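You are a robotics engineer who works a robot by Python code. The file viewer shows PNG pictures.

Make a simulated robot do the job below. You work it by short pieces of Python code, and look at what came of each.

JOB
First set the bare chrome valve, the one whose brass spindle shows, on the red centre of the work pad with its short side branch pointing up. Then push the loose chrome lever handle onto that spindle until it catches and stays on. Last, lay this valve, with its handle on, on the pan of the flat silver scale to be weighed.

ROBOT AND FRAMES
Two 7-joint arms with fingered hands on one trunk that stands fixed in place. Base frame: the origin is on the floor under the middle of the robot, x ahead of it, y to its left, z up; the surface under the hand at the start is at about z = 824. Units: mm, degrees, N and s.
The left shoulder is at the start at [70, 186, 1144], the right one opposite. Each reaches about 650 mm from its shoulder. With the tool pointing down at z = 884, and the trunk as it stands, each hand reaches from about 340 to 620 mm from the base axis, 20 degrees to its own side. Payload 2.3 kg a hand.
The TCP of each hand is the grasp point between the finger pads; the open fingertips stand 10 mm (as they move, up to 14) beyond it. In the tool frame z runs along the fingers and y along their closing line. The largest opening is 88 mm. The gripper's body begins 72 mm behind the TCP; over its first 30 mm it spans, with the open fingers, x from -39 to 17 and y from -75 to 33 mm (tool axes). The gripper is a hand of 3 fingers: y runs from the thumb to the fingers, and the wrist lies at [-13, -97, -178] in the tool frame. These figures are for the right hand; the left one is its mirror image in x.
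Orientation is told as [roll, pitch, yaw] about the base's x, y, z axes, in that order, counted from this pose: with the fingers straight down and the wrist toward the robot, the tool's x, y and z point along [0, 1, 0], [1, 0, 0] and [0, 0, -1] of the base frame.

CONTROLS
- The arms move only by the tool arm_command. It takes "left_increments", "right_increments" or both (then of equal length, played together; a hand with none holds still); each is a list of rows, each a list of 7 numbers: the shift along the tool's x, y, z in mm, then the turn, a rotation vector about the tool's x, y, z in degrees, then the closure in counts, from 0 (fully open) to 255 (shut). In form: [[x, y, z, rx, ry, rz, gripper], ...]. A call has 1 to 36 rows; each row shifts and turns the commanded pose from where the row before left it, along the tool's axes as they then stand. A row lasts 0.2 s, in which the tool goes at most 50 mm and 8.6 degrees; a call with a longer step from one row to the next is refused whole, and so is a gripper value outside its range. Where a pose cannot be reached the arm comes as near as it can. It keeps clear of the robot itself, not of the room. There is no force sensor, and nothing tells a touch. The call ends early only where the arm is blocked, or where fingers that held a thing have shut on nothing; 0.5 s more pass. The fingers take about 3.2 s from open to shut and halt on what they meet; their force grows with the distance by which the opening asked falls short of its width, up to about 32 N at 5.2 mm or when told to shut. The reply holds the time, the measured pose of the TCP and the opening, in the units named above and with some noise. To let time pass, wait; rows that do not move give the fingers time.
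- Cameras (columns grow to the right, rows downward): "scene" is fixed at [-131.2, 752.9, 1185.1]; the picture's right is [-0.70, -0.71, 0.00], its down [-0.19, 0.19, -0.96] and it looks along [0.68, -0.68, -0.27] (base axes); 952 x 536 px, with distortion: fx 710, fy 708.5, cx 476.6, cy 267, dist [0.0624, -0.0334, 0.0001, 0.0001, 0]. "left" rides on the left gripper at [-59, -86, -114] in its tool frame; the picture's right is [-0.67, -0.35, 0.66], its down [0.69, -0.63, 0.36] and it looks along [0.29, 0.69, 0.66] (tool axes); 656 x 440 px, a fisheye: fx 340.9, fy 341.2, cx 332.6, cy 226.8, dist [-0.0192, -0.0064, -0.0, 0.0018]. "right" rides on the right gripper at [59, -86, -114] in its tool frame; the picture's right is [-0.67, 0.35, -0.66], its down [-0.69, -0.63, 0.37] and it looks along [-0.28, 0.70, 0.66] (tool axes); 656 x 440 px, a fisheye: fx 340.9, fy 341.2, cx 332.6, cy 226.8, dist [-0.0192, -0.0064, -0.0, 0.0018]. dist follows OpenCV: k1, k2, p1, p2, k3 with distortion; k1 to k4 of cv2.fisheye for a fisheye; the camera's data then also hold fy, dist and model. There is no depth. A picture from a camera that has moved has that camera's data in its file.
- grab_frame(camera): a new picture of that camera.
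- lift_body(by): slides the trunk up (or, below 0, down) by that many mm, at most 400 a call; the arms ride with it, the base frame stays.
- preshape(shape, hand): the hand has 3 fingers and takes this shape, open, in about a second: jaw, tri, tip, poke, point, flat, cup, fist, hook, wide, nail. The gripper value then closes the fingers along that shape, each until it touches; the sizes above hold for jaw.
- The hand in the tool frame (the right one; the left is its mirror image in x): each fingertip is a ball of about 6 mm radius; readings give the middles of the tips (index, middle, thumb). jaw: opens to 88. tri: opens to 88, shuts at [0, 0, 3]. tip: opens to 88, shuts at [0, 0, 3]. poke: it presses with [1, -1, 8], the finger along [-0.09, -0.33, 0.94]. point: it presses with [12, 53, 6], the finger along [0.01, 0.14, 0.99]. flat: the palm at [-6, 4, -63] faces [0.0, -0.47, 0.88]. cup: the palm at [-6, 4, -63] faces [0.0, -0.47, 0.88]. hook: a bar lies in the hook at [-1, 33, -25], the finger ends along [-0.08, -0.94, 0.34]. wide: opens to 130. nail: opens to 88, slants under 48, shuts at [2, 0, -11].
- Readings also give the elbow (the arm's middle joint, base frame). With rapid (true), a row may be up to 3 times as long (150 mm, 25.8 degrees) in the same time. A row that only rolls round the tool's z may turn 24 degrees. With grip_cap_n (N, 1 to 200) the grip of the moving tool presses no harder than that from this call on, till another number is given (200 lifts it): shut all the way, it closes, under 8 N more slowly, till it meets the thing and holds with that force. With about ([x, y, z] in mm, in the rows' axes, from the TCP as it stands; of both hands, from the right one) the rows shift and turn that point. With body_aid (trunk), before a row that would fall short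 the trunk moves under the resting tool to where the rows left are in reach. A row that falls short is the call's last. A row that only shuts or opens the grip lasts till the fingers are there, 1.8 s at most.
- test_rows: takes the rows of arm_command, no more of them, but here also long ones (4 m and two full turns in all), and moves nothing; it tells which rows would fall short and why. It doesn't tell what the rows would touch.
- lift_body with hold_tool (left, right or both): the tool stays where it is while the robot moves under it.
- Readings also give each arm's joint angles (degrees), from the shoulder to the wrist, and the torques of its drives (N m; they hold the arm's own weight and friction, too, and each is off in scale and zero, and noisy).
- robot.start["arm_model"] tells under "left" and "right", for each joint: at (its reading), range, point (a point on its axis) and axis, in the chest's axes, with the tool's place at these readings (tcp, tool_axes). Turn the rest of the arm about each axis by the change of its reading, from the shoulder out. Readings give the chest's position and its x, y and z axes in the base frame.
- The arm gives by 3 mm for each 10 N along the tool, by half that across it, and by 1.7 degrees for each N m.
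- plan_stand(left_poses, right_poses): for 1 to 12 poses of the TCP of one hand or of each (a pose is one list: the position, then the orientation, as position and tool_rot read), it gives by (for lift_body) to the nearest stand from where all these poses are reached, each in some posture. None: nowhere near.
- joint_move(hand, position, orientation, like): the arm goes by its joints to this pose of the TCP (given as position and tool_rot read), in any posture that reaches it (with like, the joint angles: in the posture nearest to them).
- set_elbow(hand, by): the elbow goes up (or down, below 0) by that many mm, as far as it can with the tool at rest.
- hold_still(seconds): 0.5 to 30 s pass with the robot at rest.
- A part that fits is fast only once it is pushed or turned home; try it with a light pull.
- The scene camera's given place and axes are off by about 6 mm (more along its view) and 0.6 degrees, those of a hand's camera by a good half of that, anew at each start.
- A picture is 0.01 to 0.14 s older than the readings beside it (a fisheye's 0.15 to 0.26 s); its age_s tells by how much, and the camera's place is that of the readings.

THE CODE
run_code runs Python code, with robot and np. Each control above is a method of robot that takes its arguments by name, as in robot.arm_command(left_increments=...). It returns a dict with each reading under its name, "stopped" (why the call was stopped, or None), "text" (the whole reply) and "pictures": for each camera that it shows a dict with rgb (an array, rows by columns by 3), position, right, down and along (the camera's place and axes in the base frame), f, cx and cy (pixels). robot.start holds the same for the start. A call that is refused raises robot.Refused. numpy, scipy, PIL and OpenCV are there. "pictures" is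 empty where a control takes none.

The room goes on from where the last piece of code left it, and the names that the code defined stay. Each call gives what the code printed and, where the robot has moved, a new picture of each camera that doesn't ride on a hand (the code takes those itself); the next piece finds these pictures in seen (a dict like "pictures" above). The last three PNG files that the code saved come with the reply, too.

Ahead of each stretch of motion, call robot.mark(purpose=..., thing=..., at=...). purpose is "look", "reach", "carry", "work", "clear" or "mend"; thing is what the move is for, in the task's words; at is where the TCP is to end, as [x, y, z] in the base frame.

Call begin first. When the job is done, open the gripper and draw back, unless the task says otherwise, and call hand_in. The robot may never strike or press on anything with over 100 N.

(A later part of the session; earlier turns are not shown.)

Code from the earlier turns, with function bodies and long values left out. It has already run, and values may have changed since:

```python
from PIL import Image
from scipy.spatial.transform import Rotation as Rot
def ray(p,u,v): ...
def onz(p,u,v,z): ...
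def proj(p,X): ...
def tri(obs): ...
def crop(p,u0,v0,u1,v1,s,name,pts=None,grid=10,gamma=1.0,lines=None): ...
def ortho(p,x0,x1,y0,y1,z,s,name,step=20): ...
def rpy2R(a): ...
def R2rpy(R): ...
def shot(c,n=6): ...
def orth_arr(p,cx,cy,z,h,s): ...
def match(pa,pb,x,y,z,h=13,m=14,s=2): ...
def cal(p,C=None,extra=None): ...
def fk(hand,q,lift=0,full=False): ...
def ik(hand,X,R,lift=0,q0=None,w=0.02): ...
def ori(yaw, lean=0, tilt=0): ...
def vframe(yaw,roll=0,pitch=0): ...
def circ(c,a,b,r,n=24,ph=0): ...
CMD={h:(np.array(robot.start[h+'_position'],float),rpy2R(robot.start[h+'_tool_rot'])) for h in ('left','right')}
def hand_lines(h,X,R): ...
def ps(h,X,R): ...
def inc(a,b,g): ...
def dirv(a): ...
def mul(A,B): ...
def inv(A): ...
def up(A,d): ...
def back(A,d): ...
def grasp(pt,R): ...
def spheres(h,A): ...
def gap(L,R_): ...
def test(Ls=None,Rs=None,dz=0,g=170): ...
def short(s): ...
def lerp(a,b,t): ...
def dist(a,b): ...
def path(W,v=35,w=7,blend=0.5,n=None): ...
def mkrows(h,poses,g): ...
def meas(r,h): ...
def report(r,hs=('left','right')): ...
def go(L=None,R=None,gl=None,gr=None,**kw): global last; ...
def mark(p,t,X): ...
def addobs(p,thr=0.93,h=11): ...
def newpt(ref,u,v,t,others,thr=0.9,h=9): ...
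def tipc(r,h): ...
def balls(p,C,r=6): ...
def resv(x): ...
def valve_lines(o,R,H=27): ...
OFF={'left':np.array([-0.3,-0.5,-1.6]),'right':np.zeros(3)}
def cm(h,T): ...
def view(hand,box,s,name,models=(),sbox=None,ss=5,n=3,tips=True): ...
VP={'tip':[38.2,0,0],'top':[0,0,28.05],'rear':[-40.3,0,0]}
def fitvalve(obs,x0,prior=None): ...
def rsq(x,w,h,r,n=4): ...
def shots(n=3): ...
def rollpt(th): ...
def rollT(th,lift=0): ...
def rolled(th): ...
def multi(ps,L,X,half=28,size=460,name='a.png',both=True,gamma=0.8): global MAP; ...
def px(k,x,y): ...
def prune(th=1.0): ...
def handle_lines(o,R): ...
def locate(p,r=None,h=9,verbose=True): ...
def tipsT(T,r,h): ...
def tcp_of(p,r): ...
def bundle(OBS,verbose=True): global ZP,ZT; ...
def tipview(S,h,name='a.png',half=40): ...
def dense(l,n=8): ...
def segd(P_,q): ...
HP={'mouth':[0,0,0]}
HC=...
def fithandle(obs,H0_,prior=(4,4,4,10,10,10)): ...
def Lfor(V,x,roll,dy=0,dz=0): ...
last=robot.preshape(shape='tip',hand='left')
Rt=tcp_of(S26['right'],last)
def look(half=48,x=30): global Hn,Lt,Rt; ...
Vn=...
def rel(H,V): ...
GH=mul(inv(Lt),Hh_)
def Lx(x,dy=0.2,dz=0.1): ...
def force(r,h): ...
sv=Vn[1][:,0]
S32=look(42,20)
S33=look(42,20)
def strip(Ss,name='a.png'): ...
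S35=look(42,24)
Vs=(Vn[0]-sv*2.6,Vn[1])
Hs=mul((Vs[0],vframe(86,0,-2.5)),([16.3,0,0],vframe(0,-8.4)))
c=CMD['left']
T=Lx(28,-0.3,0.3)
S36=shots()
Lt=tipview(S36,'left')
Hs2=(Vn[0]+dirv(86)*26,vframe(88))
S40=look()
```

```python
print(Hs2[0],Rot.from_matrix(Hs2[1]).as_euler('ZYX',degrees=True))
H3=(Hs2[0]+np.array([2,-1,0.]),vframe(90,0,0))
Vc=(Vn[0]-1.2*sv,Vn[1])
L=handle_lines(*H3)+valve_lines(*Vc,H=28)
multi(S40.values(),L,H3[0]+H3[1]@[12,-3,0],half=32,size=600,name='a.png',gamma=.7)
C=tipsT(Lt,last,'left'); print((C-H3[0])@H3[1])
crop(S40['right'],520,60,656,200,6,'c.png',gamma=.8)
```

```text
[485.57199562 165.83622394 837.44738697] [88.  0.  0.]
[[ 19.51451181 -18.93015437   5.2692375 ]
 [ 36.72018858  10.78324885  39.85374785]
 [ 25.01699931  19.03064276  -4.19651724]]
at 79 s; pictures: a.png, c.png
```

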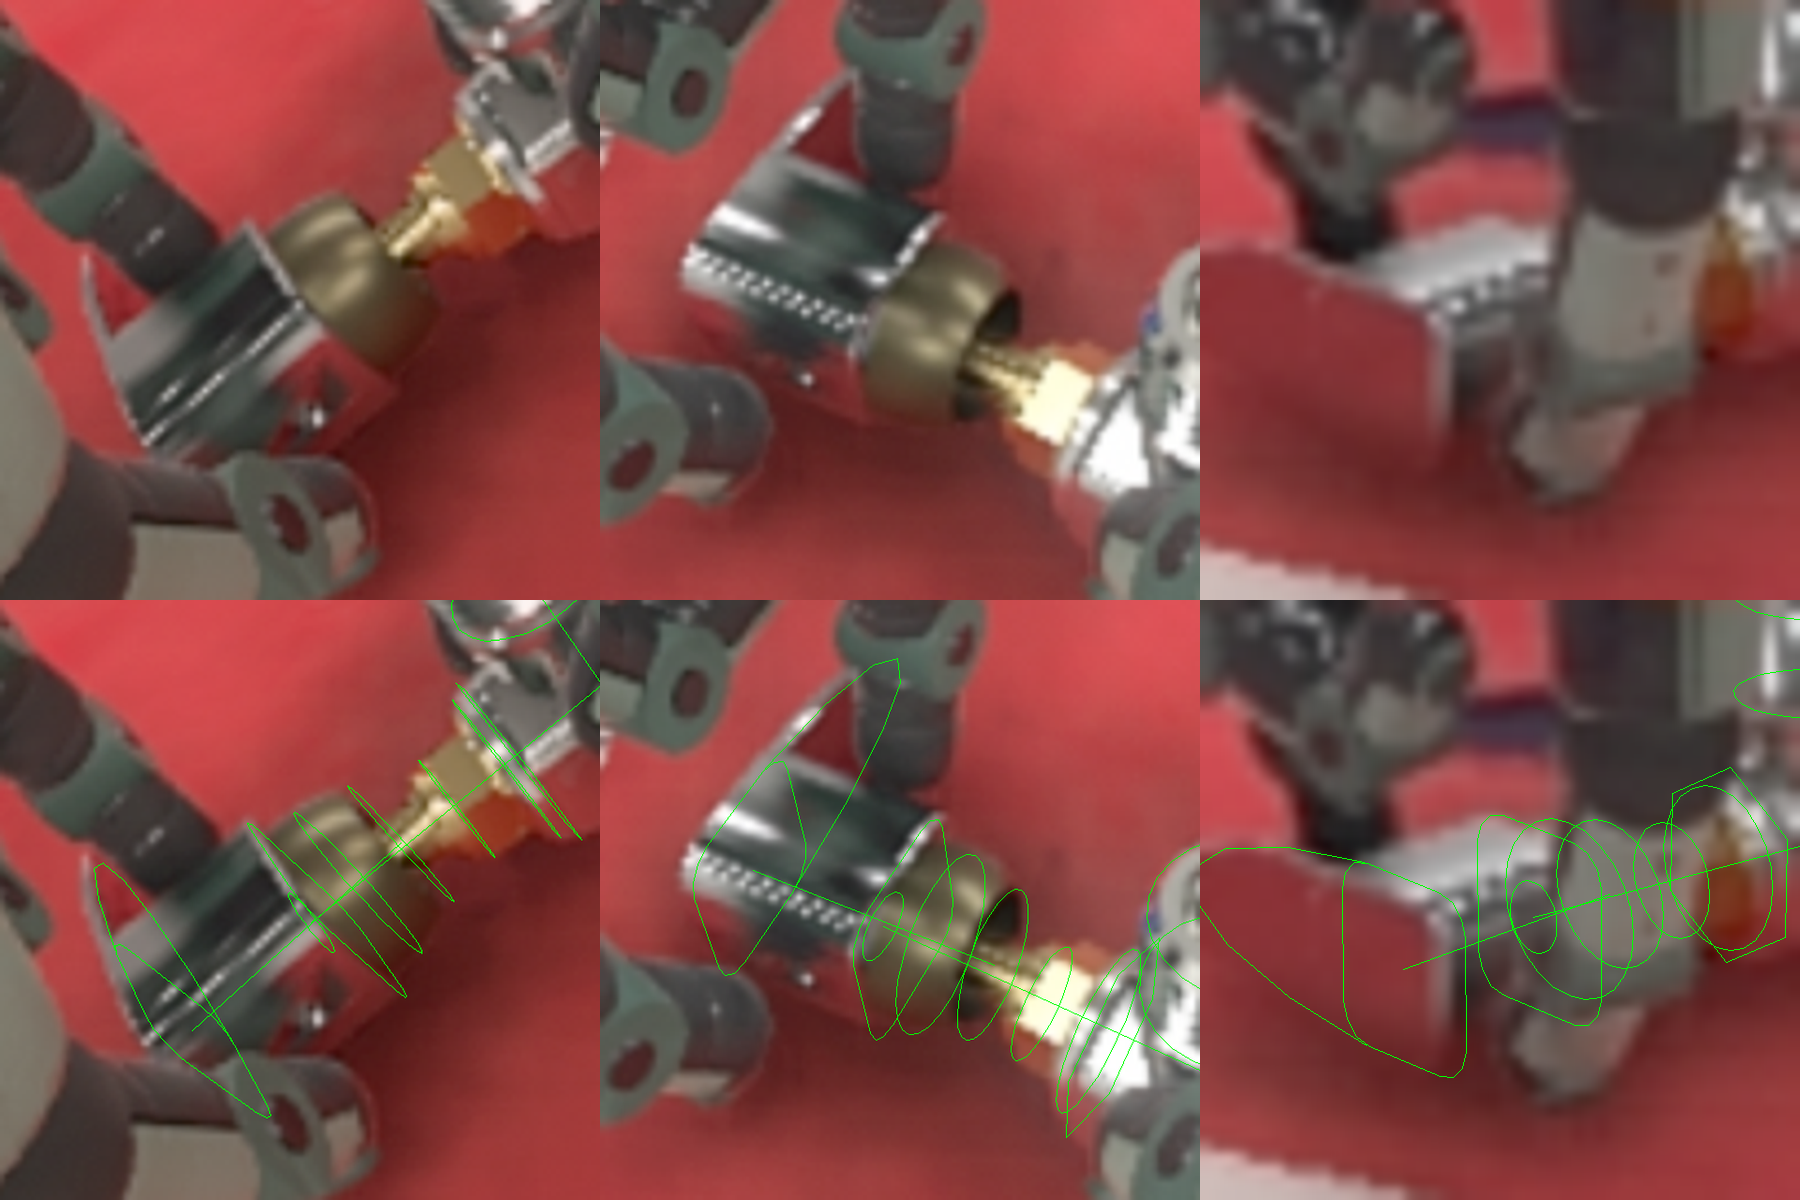

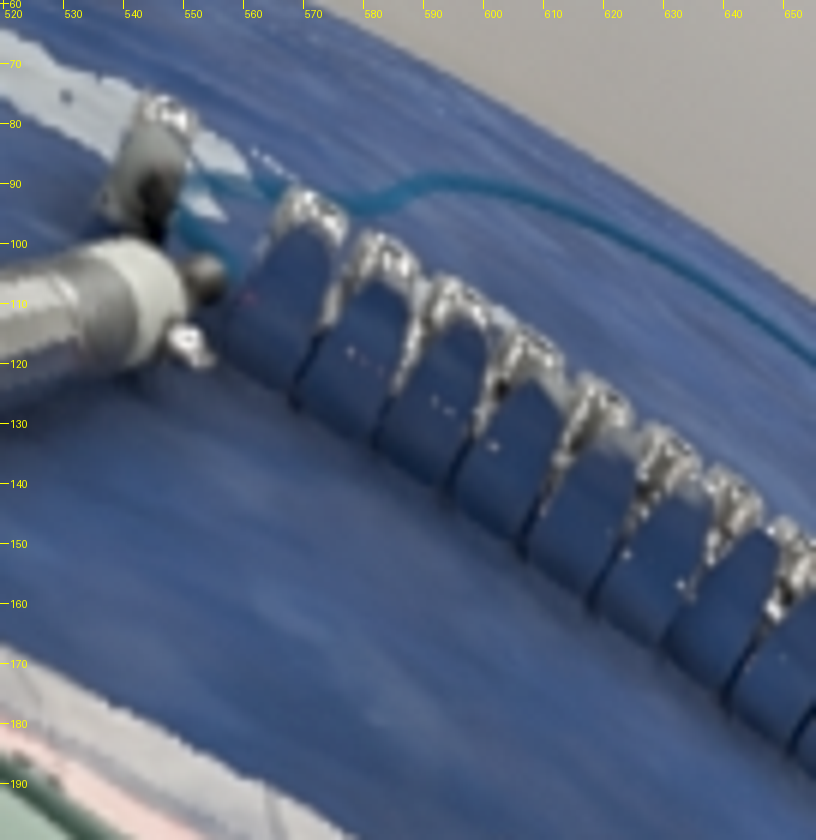

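```python
H3=(Hs2[0]+np.array([2,-0.1,0.]),vframe(90,0,0))
OFF['left']=Lt[0]-CMD['left'][0]; print(OFF, Rt[0]-CMD['right'][0])
print('GH',GH[0].round(1), (GH[1]).round(3)); print(last['left_fingertips'])
print('gap now',gap(CMD['left'],CMD['right']),'pressed',gap(Lx(10),CMD['right']))
R00=np.array([[0,1,0],[1,0,0],[0,0,-1.]]).T
def rpyR(r,p,y): return Rot.from_euler('xyz',[r,p,y],degrees=True).as_matrix()@R00
print(R2rpy(rpyR(-8,-14,-7)))
for r in (-8,-12,-16,-20):
  for p in (-4,-8,-12):
    for y in (-4,0):
        R=rpyR(r,p,y); c=H3[0]+H3[1]@[19.5,0,.5]; P=(c-R@[0,0,3],R)
        R2=rpyR(r,p,-4); P2=(Vn[0]+sv*(10+19.5)-R2@[0,0,3],R2)
        print(r,p,y,gap(P,CMD['right']),gap(P2,CMD['right']))
```

```text
{'left': array([ 0.75973004,  0.94873392, -0.20918485]), 'right': array([ 1.04030129,  0.25631545, -0.30187102])} [-0.72496886 -1.20359437  0.9513134 ]
GH [-19.3   1.4   5.7] [[ 0.979 -0.063 -0.193]
 [-0.043 -0.994  0.104]
 [-0.198 -0.094 -0.976]]
[[-0.3, 19.4, 2.8], [7.1, -2.7, -40.0], [0.4, -20.1, 2.4]]
gap now (np.float64(32.9), [5, 5]) pressed (np.float64(20.4), [18, 18])
[ -8. -14.  -7.]
-8 -4 -4 (np.float64(4.5), [5, 5]) (np.float64(-6.3), [5, 5])
-8 -4 0 (np.float64(-2.4), [5, 5]) (np.float64(-6.3), [5, 5])
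-8 -8 -4 (np.float64(12.3), [5, 5]) (np.float64(3.6), [5, 5])
-8 -8 0 (np.float64(5.6), [5, 5]) (np.float64(3.6), [5, 5])
-8 -12 -4 (np.float64(21.2), [5, 5]) (np.float64(14.1), [5, 5])
-8 -12 0 (np.float64(14.9), [5, 5]) (np.float64(14.1), [5, 5])
-12 -4 -4 (np.float64(11.2), [5, 5]) (np.float64(-1.6), [5, 5])
-12 -4 0 (np.float64(4.1), [5, 5]) (np.float64(-1.6), [5, 5])
-12 -8 -4 (np.float64(17.8), [5, 5]) (np.float64(7.0), [5, 5])
-12 -8 0 (np.float64(10.8), [5, 5]) (np.float64(7.0), [5, 5])
-12 -12 -4 (np.float64(25.8), [5, 5]) (np.float64(16.7), [5, 5])
-12 -12 0 (np.float64(19.0), [5, 5]) (np.float64(16.7), [5, 5])
-16 -4 -4 (np.float64(19.1), [5, 5]) (np.float64(5.2), [5, 5])
-16 -4 0 (np.float64(11.9), [5, 5]) (np.float64(5.2), [5, 5])
-16 -8 -4 (np.float64(24.7), [5, 5]) (np.float64(12.4), [5, 5])
-16 -8 0 (np.float64(17.5), [5, 5]) (np.float64(12.4), [5, 5])
-16 -12 -4 (np.float64(31.8), [5, 5]) (np.float64(21.1), [5, 5])
-16 -12 0 (np.float64(24.7), [5, 5]) (np.float64(21.1), [5, 5])
-20 -4 -4 (np.float64(27.7), [5, 5]) (np.float64(13.1), [5, 5])
-20 -4 0 (np.float64(20.6), [5, 5]) (np.float64(13.1), [5, 5])
-20 -8 -4 (np.float64(32.5), [5, 5]) (np.float64(19.3), [5, 5])
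-20 -8 0 (np.float64(25.3), [5, 5]) (np.float64(19.3), [5, 5])
-20 -12 -4 (np.float64(38.8), [5, 5]) (np.float64(26.9), [5, 5])
-20 -12 0 (np.float64(31.6), [5, 5]) (np.float64(26.9), [5, 5])
at 79 s; pictures: none, as the robot has not moved
```

```python
R=rpyR(-10,-9,-3); c=H3[0]+H3[1]@[19.0,0,.8]; P=cm('left',(c-R@[0,-0.3,2.6],R))
print(P[0],gap(P,CMD['right']))
mark('mend','lever handle',P[0])
Ps=[lerp(CMD['left'],P,.55),P,P,P,P,P,P]
go(L=Ps,gl=[180,180,192,255,255,255,255],grip_cap_n=12)
S41=look(half=36,x=33)
print(force(last,'left'),force(last,'right'))
```

```text
[486.73179338 184.24381225 841.03247831] (np.float64(14.2), [5, 5])
t 81.3 stopped None chest [4.4, 2.3, 1073.0]
left [486.3 184.3 843.4] [-9.9, -9.3, -3.1] err [-0.4  0.1  2.4] [ 0.1 -0.3 -0.1] w 20.3 
  tips [[-1.0, 14.2, 3.0], [6.9, -2.2, -47.3], [0.3, -12.5, 1.9]] 
  q [126.3, 21.2, 6.4, 105.1, -18.6, 21.9, -0.9] tq [4.2, -1.34, 0.86, -0.27, -0.08, -0.19, -0.02]
left 8 pts extra [ 0.87 -1.82 -1.04 -0.17  0.05 -0.01] med 0.13
right 14 pts extra [ 0.17 -0.09  0.91 -0.03 -0.06  0.09] med 0.08
[-2.4  0.4 -2.5] [ 0.3 -0.1 -2.9]
at 81 s; pictures: scene, b.png
```

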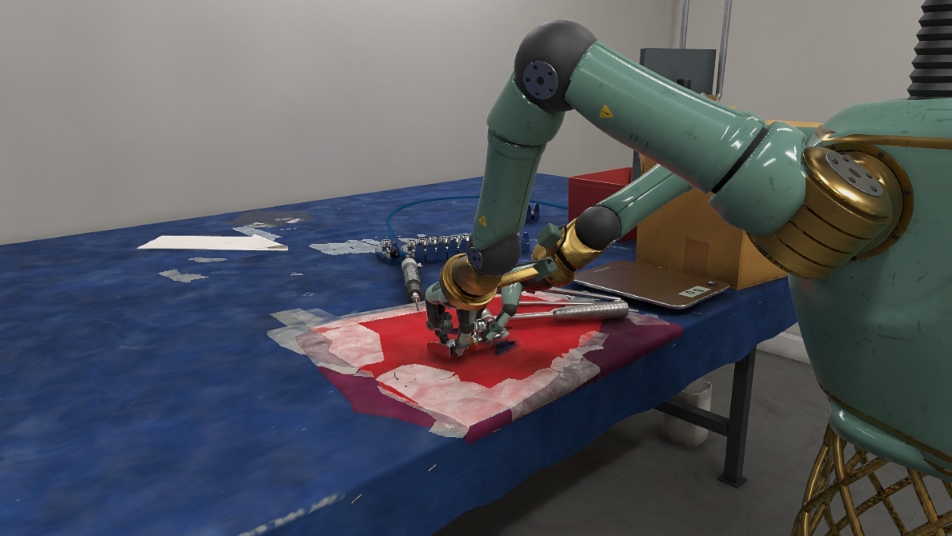

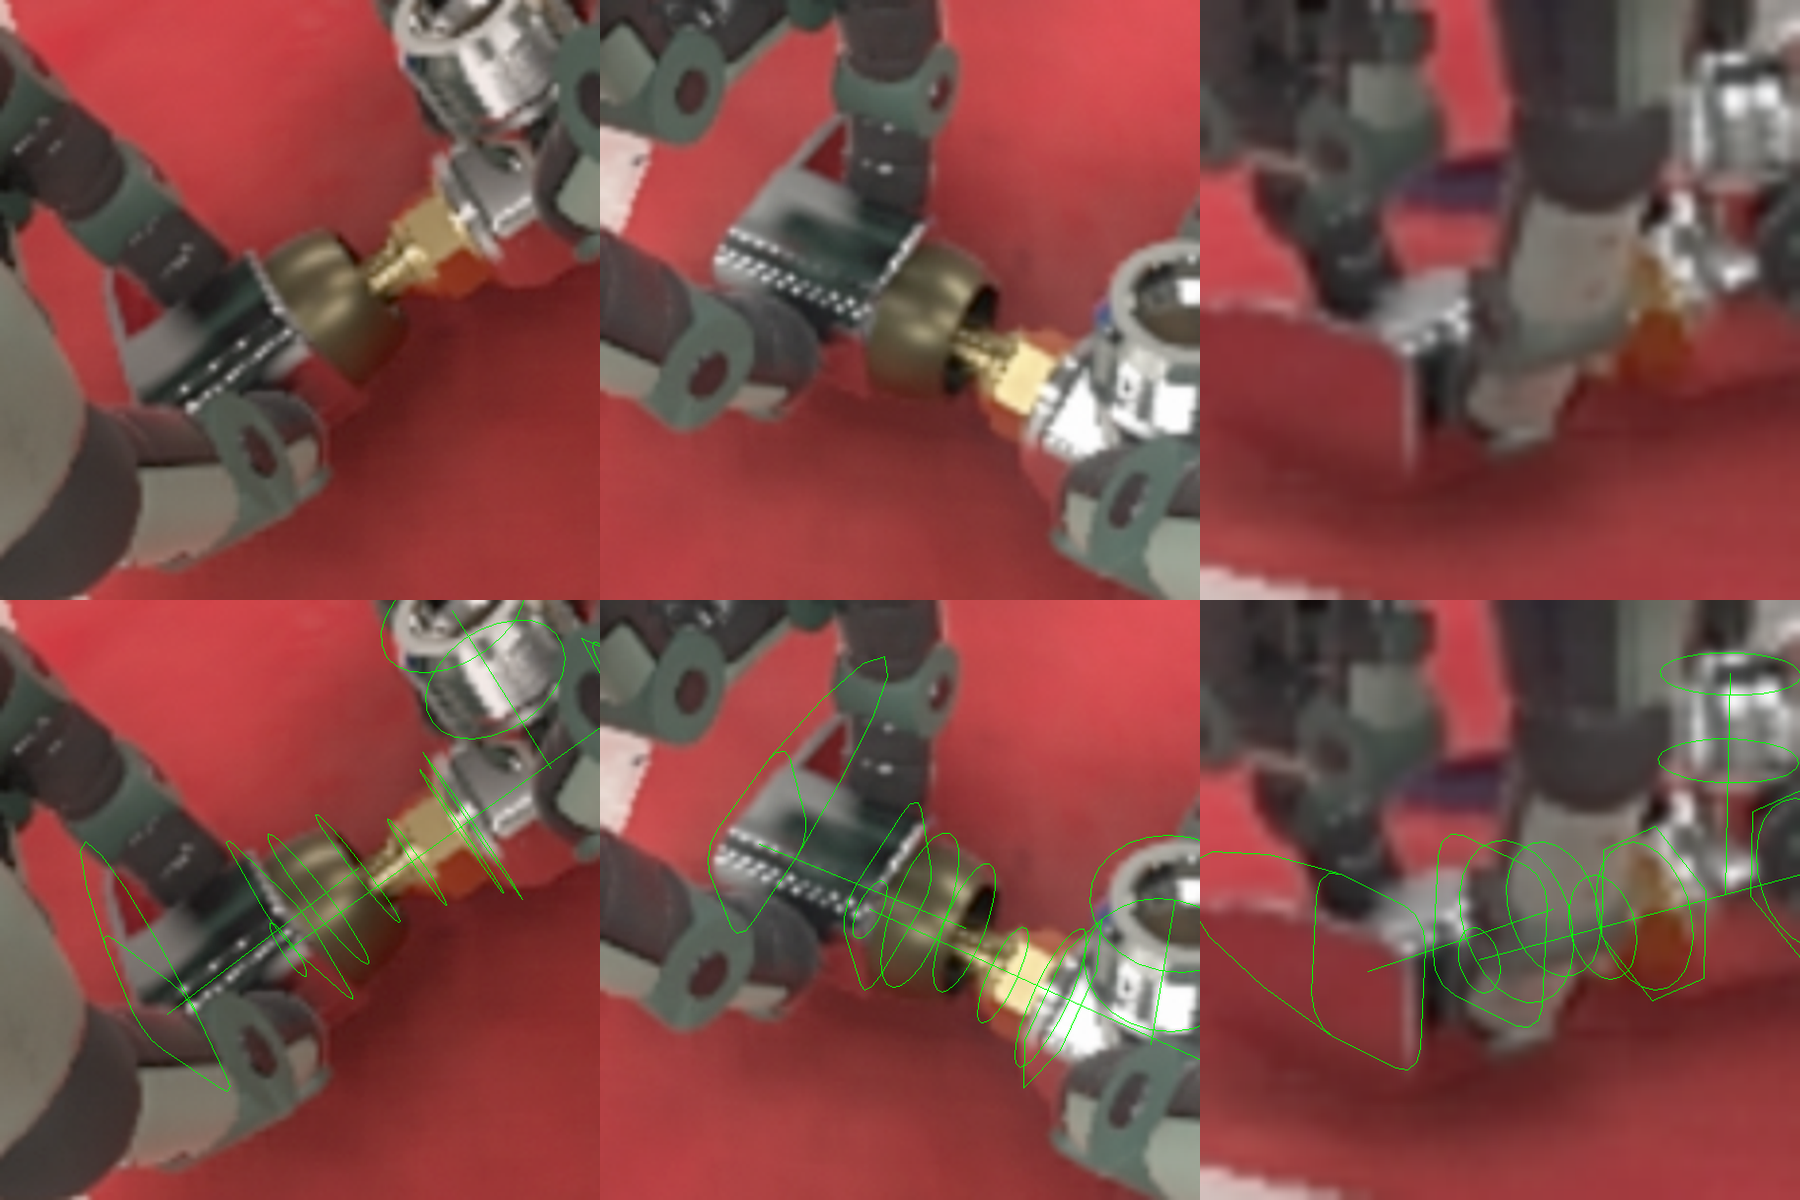

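```python
A=CMD['left']
B=(A[0]+sv*16+[0,0,.7],A[1])
C_=(A[0]+sv*36+[0,0,5],rpyR(-10,-12.5,-5))
mark('mend','lever handle',C_[0])
go(L=path([A,B,C_],v=7,blend=.3))
S42=look(half=52,x=42)
print(force(last,'left'),force(last,'right'))
```

```text
t 83.2 stopped None chest [4.3, 2.8, 1073.0]
left [490.  220.1 849. ] [-10.0, -12.6, -4.6] err [ 0.7 -0.   1.4] [-0.  -0.1  0.4] w 17.5 
  tips [[0.1, 13.8, 1.9], [7.4, -1.7, -49.4], [-1.2, -12.9, 1.7]] 
  q [126.6, 32.9, 7.1, 103.1, -29.1, 19.9, -3.7] tq [5.88, -3.04, 1.35, -0.7, 0.1, 0.63, 0.03]
left 9 pts extra [ 2.25 -0.31 -0.47 -0.13 -0.04 -0.03] med 0.09
right 12 pts extra [ 0.   -0.24  0.8  -0.05 -0.02  0.1 ] med 0.15
[-0.4 -0.4  0.4] [-0.1 -0.3 -2.5]
at 83 s; pictures: scene, b.png
```

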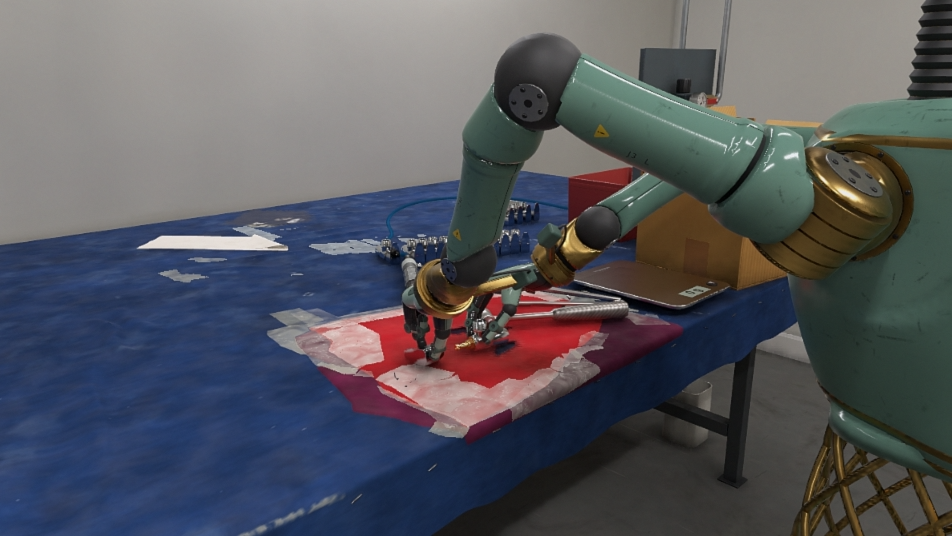

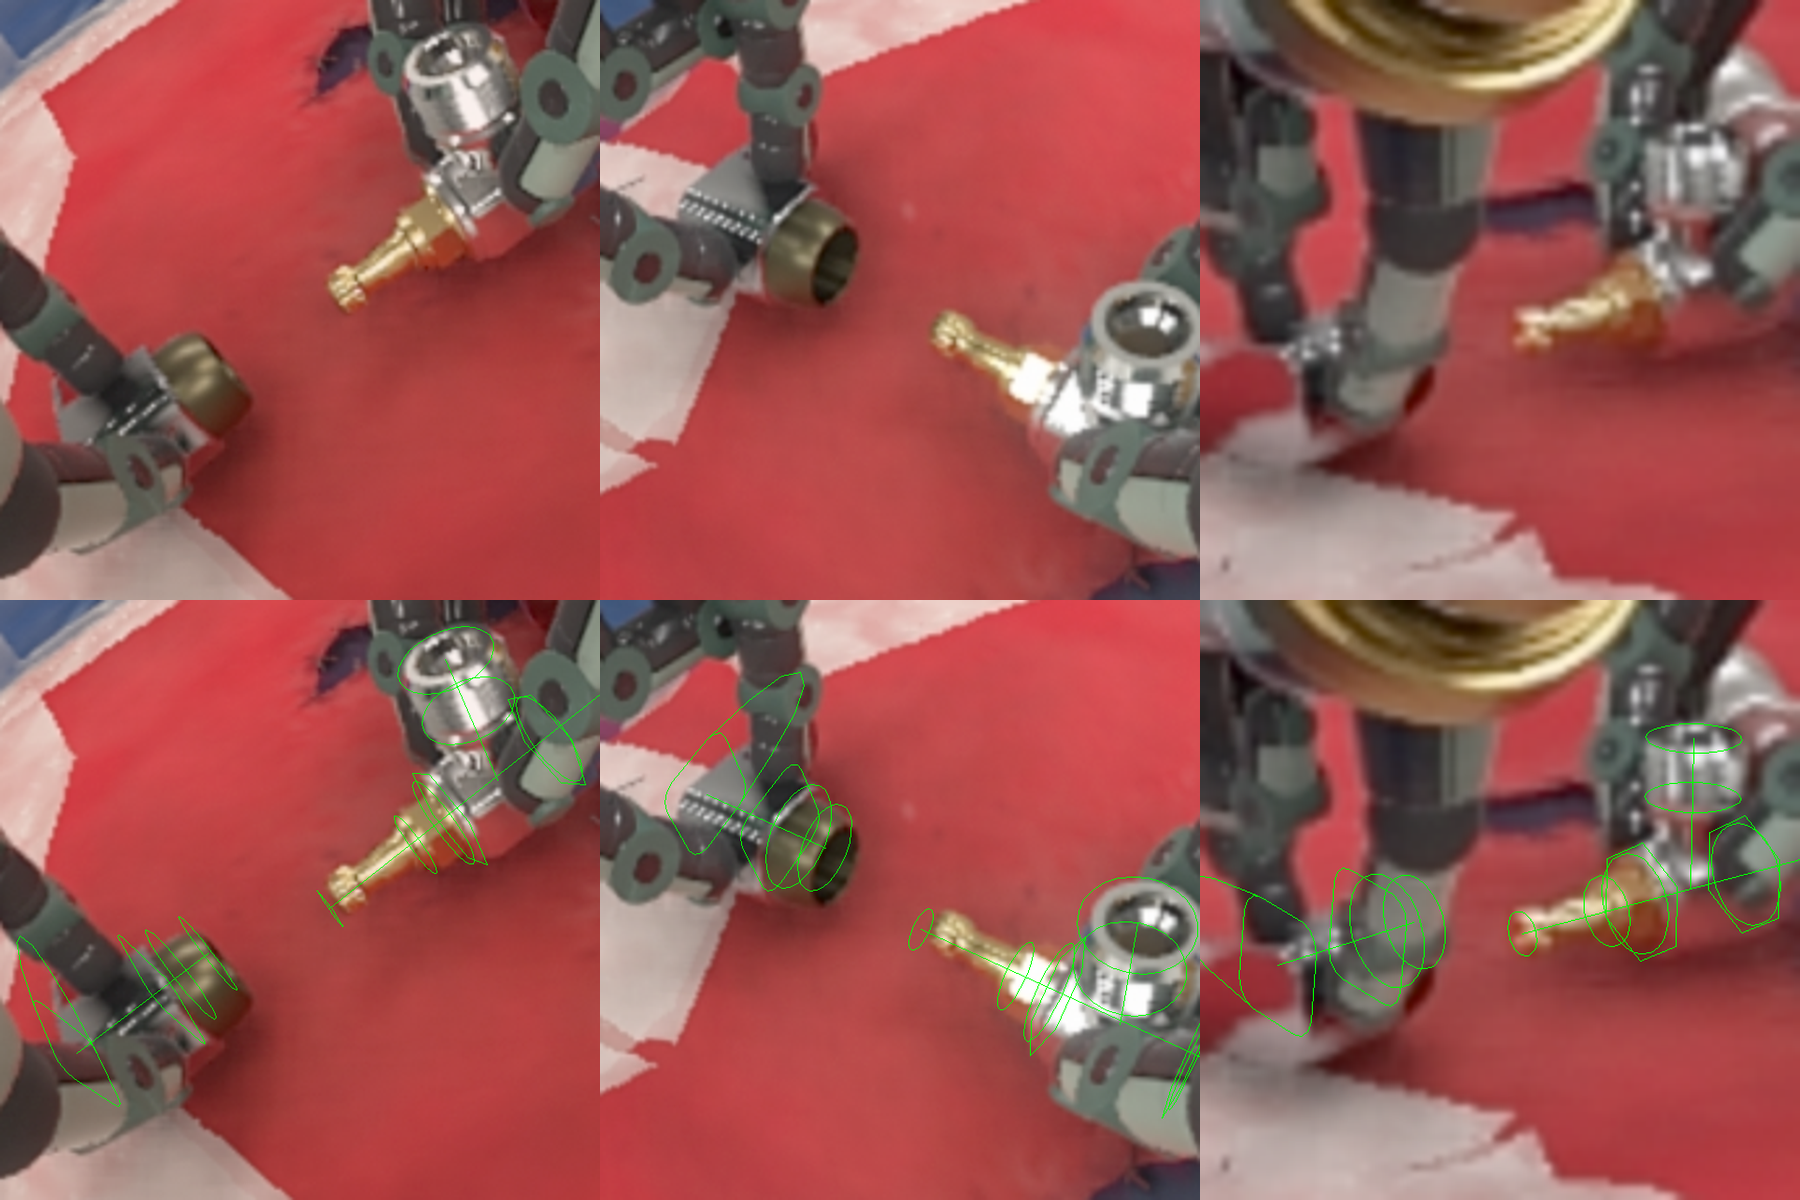

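```python
S43=shots()
for c in ('left','right'): locate(S43[c])
r=S43['left']['r']; print({k:r[k] for k in r if k.startswith('left') or k=='t'})
Lt=tcp_of(S43['left'],last)
H4=(np.array([489.5,200.,837.5]),vframe(88,0,0))
C=tipsT(Lt,last,'left'); print(Lt[0],(C-H4[0])@H4[1])
multi(S43.values(),handle_lines(*H4),H4[0]+H4[1]@[15,-3,0],half=32,size=600,name='a.png',gamma=.7)
multi(S41.values(),handle_lines(*H3),H3[0]+H3[1]@[15,-3,0],half=32,size=600,name='b.png',gamma=.7)
T41=tcp_of(S41['left'],S41['left']['r']) if 'left_position' in S41['left']['r'] else None
print(T41)
```

```text
left 9 pts extra [ 2.25 -0.32 -0.48 -0.13 -0.03 -0.03] med 0.09
right 12 pts extra [ 0.01 -0.25  0.8  -0.05 -0.02  0.1 ] med 0.15
{}
[490.17087915 219.7397906  847.77888719] [[ 18.91771561 -13.8395797   11.42809392]
 [ 36.1044616   11.25153945  56.15260065]
 [ 18.80919464  12.34596359   6.04984647]]
None
at 83 s; pictures: a.png, b.png
```

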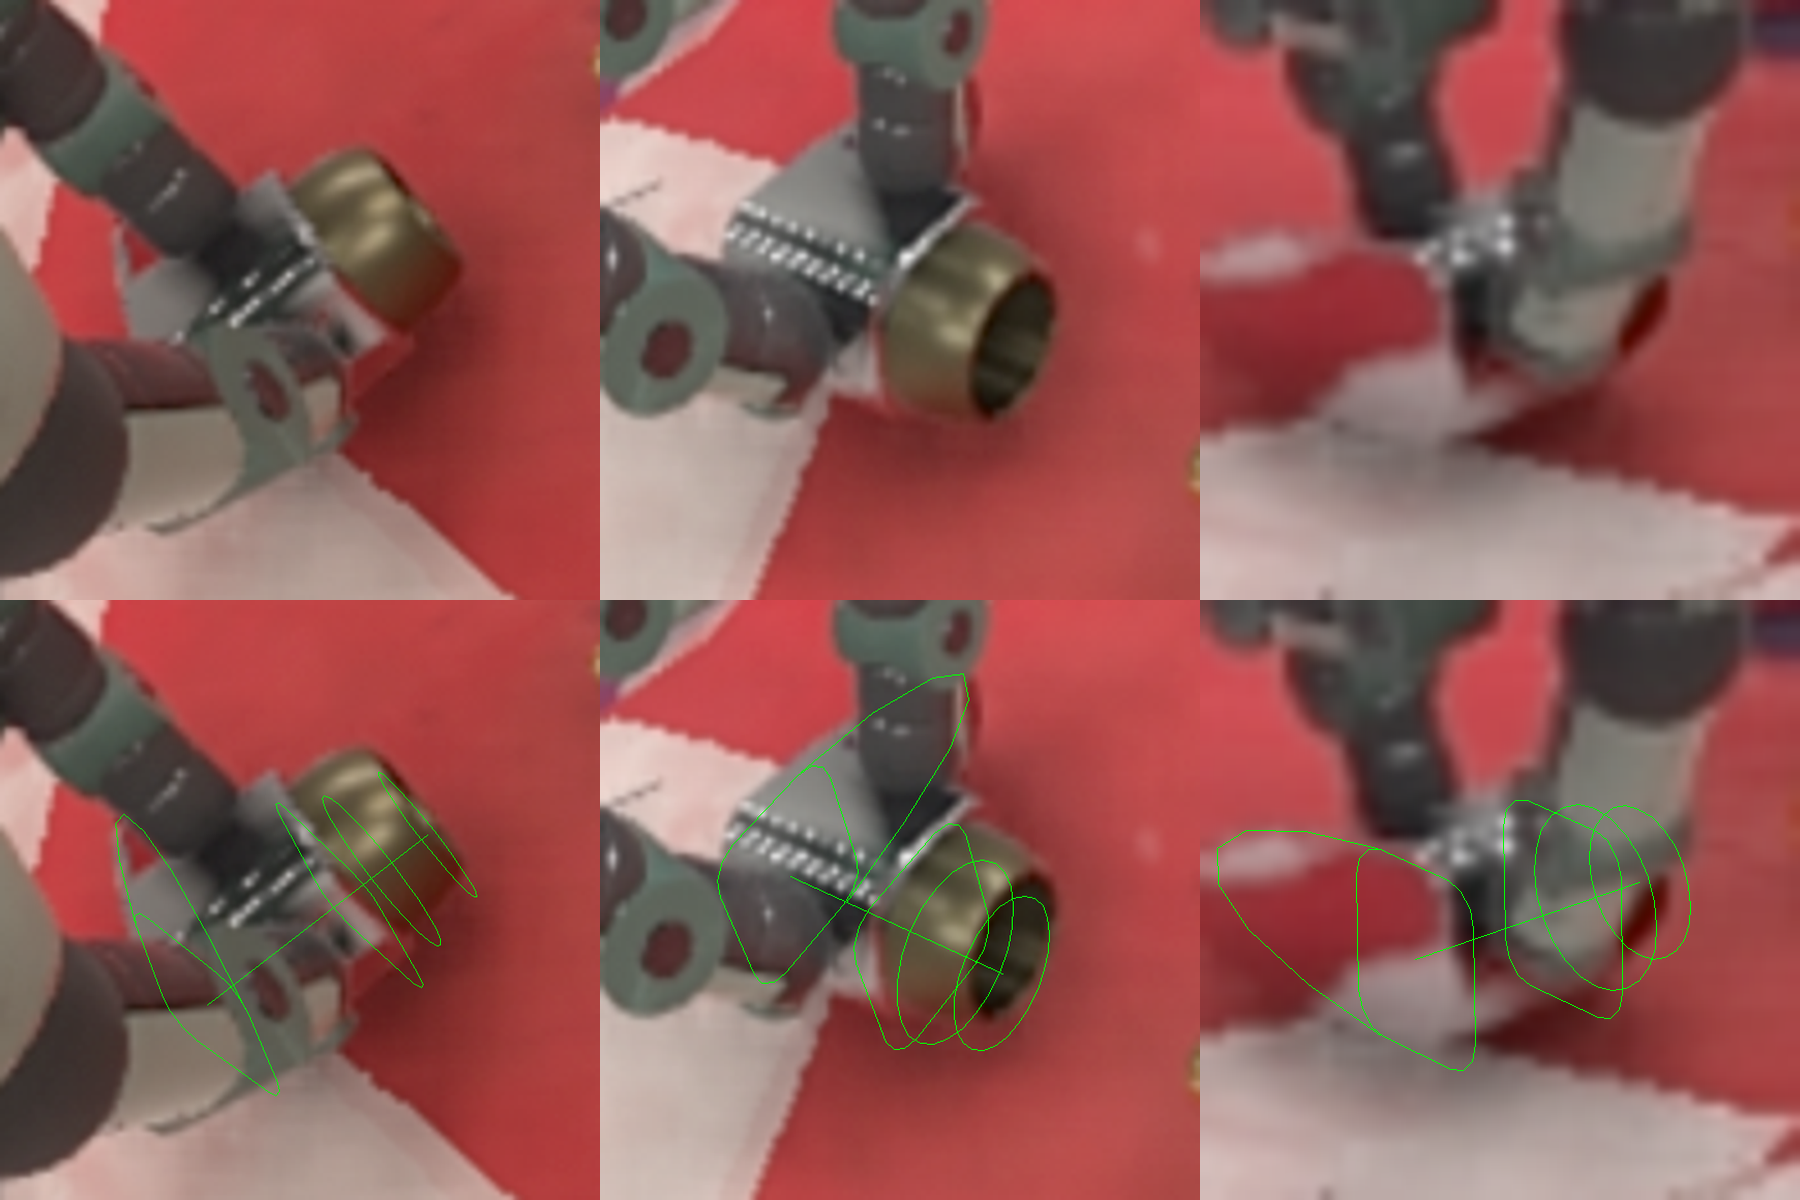

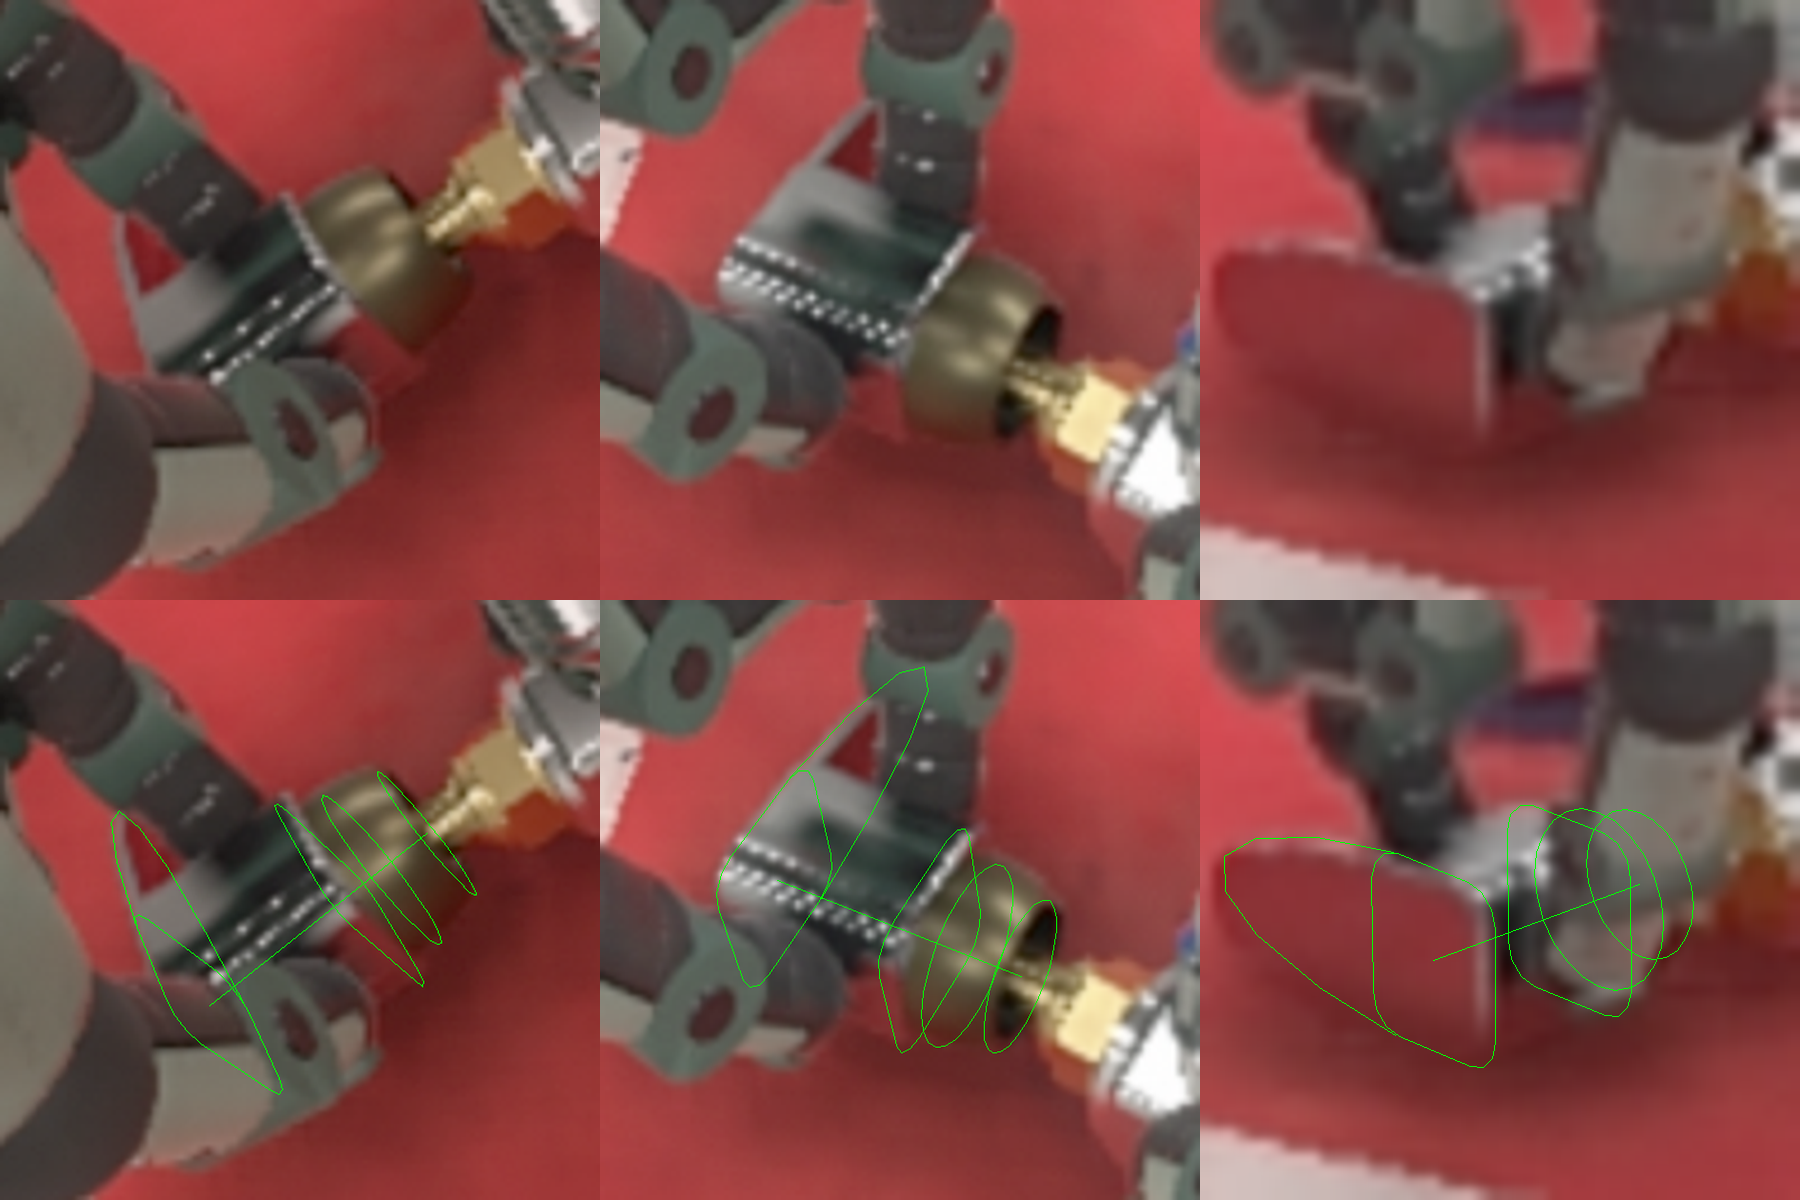

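```python
multi(S43.values(),handle_lines(*H4),H4[0]+H4[1]@[15,-3,0],half=32,size=600,name='a.png',gamma=.7)
obs=[px('mouth',1012,345),px('mouth',421,210)]+[px('rim',*q) for q in [(1035,269),(1058,305),(1041,375),(998,421),(968,385),(983,315),(380,158),(462,265)]]
obs+=[px('front',*q) for q in [(275,173),(410,342),(975,203),(905,258),(312,245)]]+[px('back',*q) for q in [(728,215),(790,158),(122,290),(118,232),(1440,275),(1468,400),(1320,232),(1330,432),(1220,428)]]
H5=fithandle(obs,(H4[0]+[1,0,2],vframe(88,20,0)),prior=(4,4,4,20,10,10))
multi(S43.values(),handle_lines(*H5),H4[0]+H4[1]@[15,-8,0],half=36,size=600,name='a.png',gamma=.7)
print((tipsT(Lt,last,'left')-H5[0])@H5[1])
Vc=(Vn[0]-1.2*sv,Vn[1])
multi(S43.values(),valve_lines(*Vc,H=28),Vc[0]+Vc[1]@[15,0,10],half=36,size=600,name='b.png',gamma=.9)
```

```text
handle [491.45 199.28 839.62] [90.4 -2.4 14.4] [ 1.3  1.5 -2.5 -0.6  1.7  0.8  0.6  0.6  1.3  2.   0.6  0.6  2.   2.5  0.4  1.   1.7  1.6  1.4  0.4  2.7  2.3  1.5  0.   2.3  5.8]
[[ 19.43224752 -10.13940873  11.39608881]
 [ 39.45423645  24.38708884  47.89637545]
 [ 20.17769076  13.86004109  -0.35511211]]
at 83 s; pictures: a.png, b.png
```

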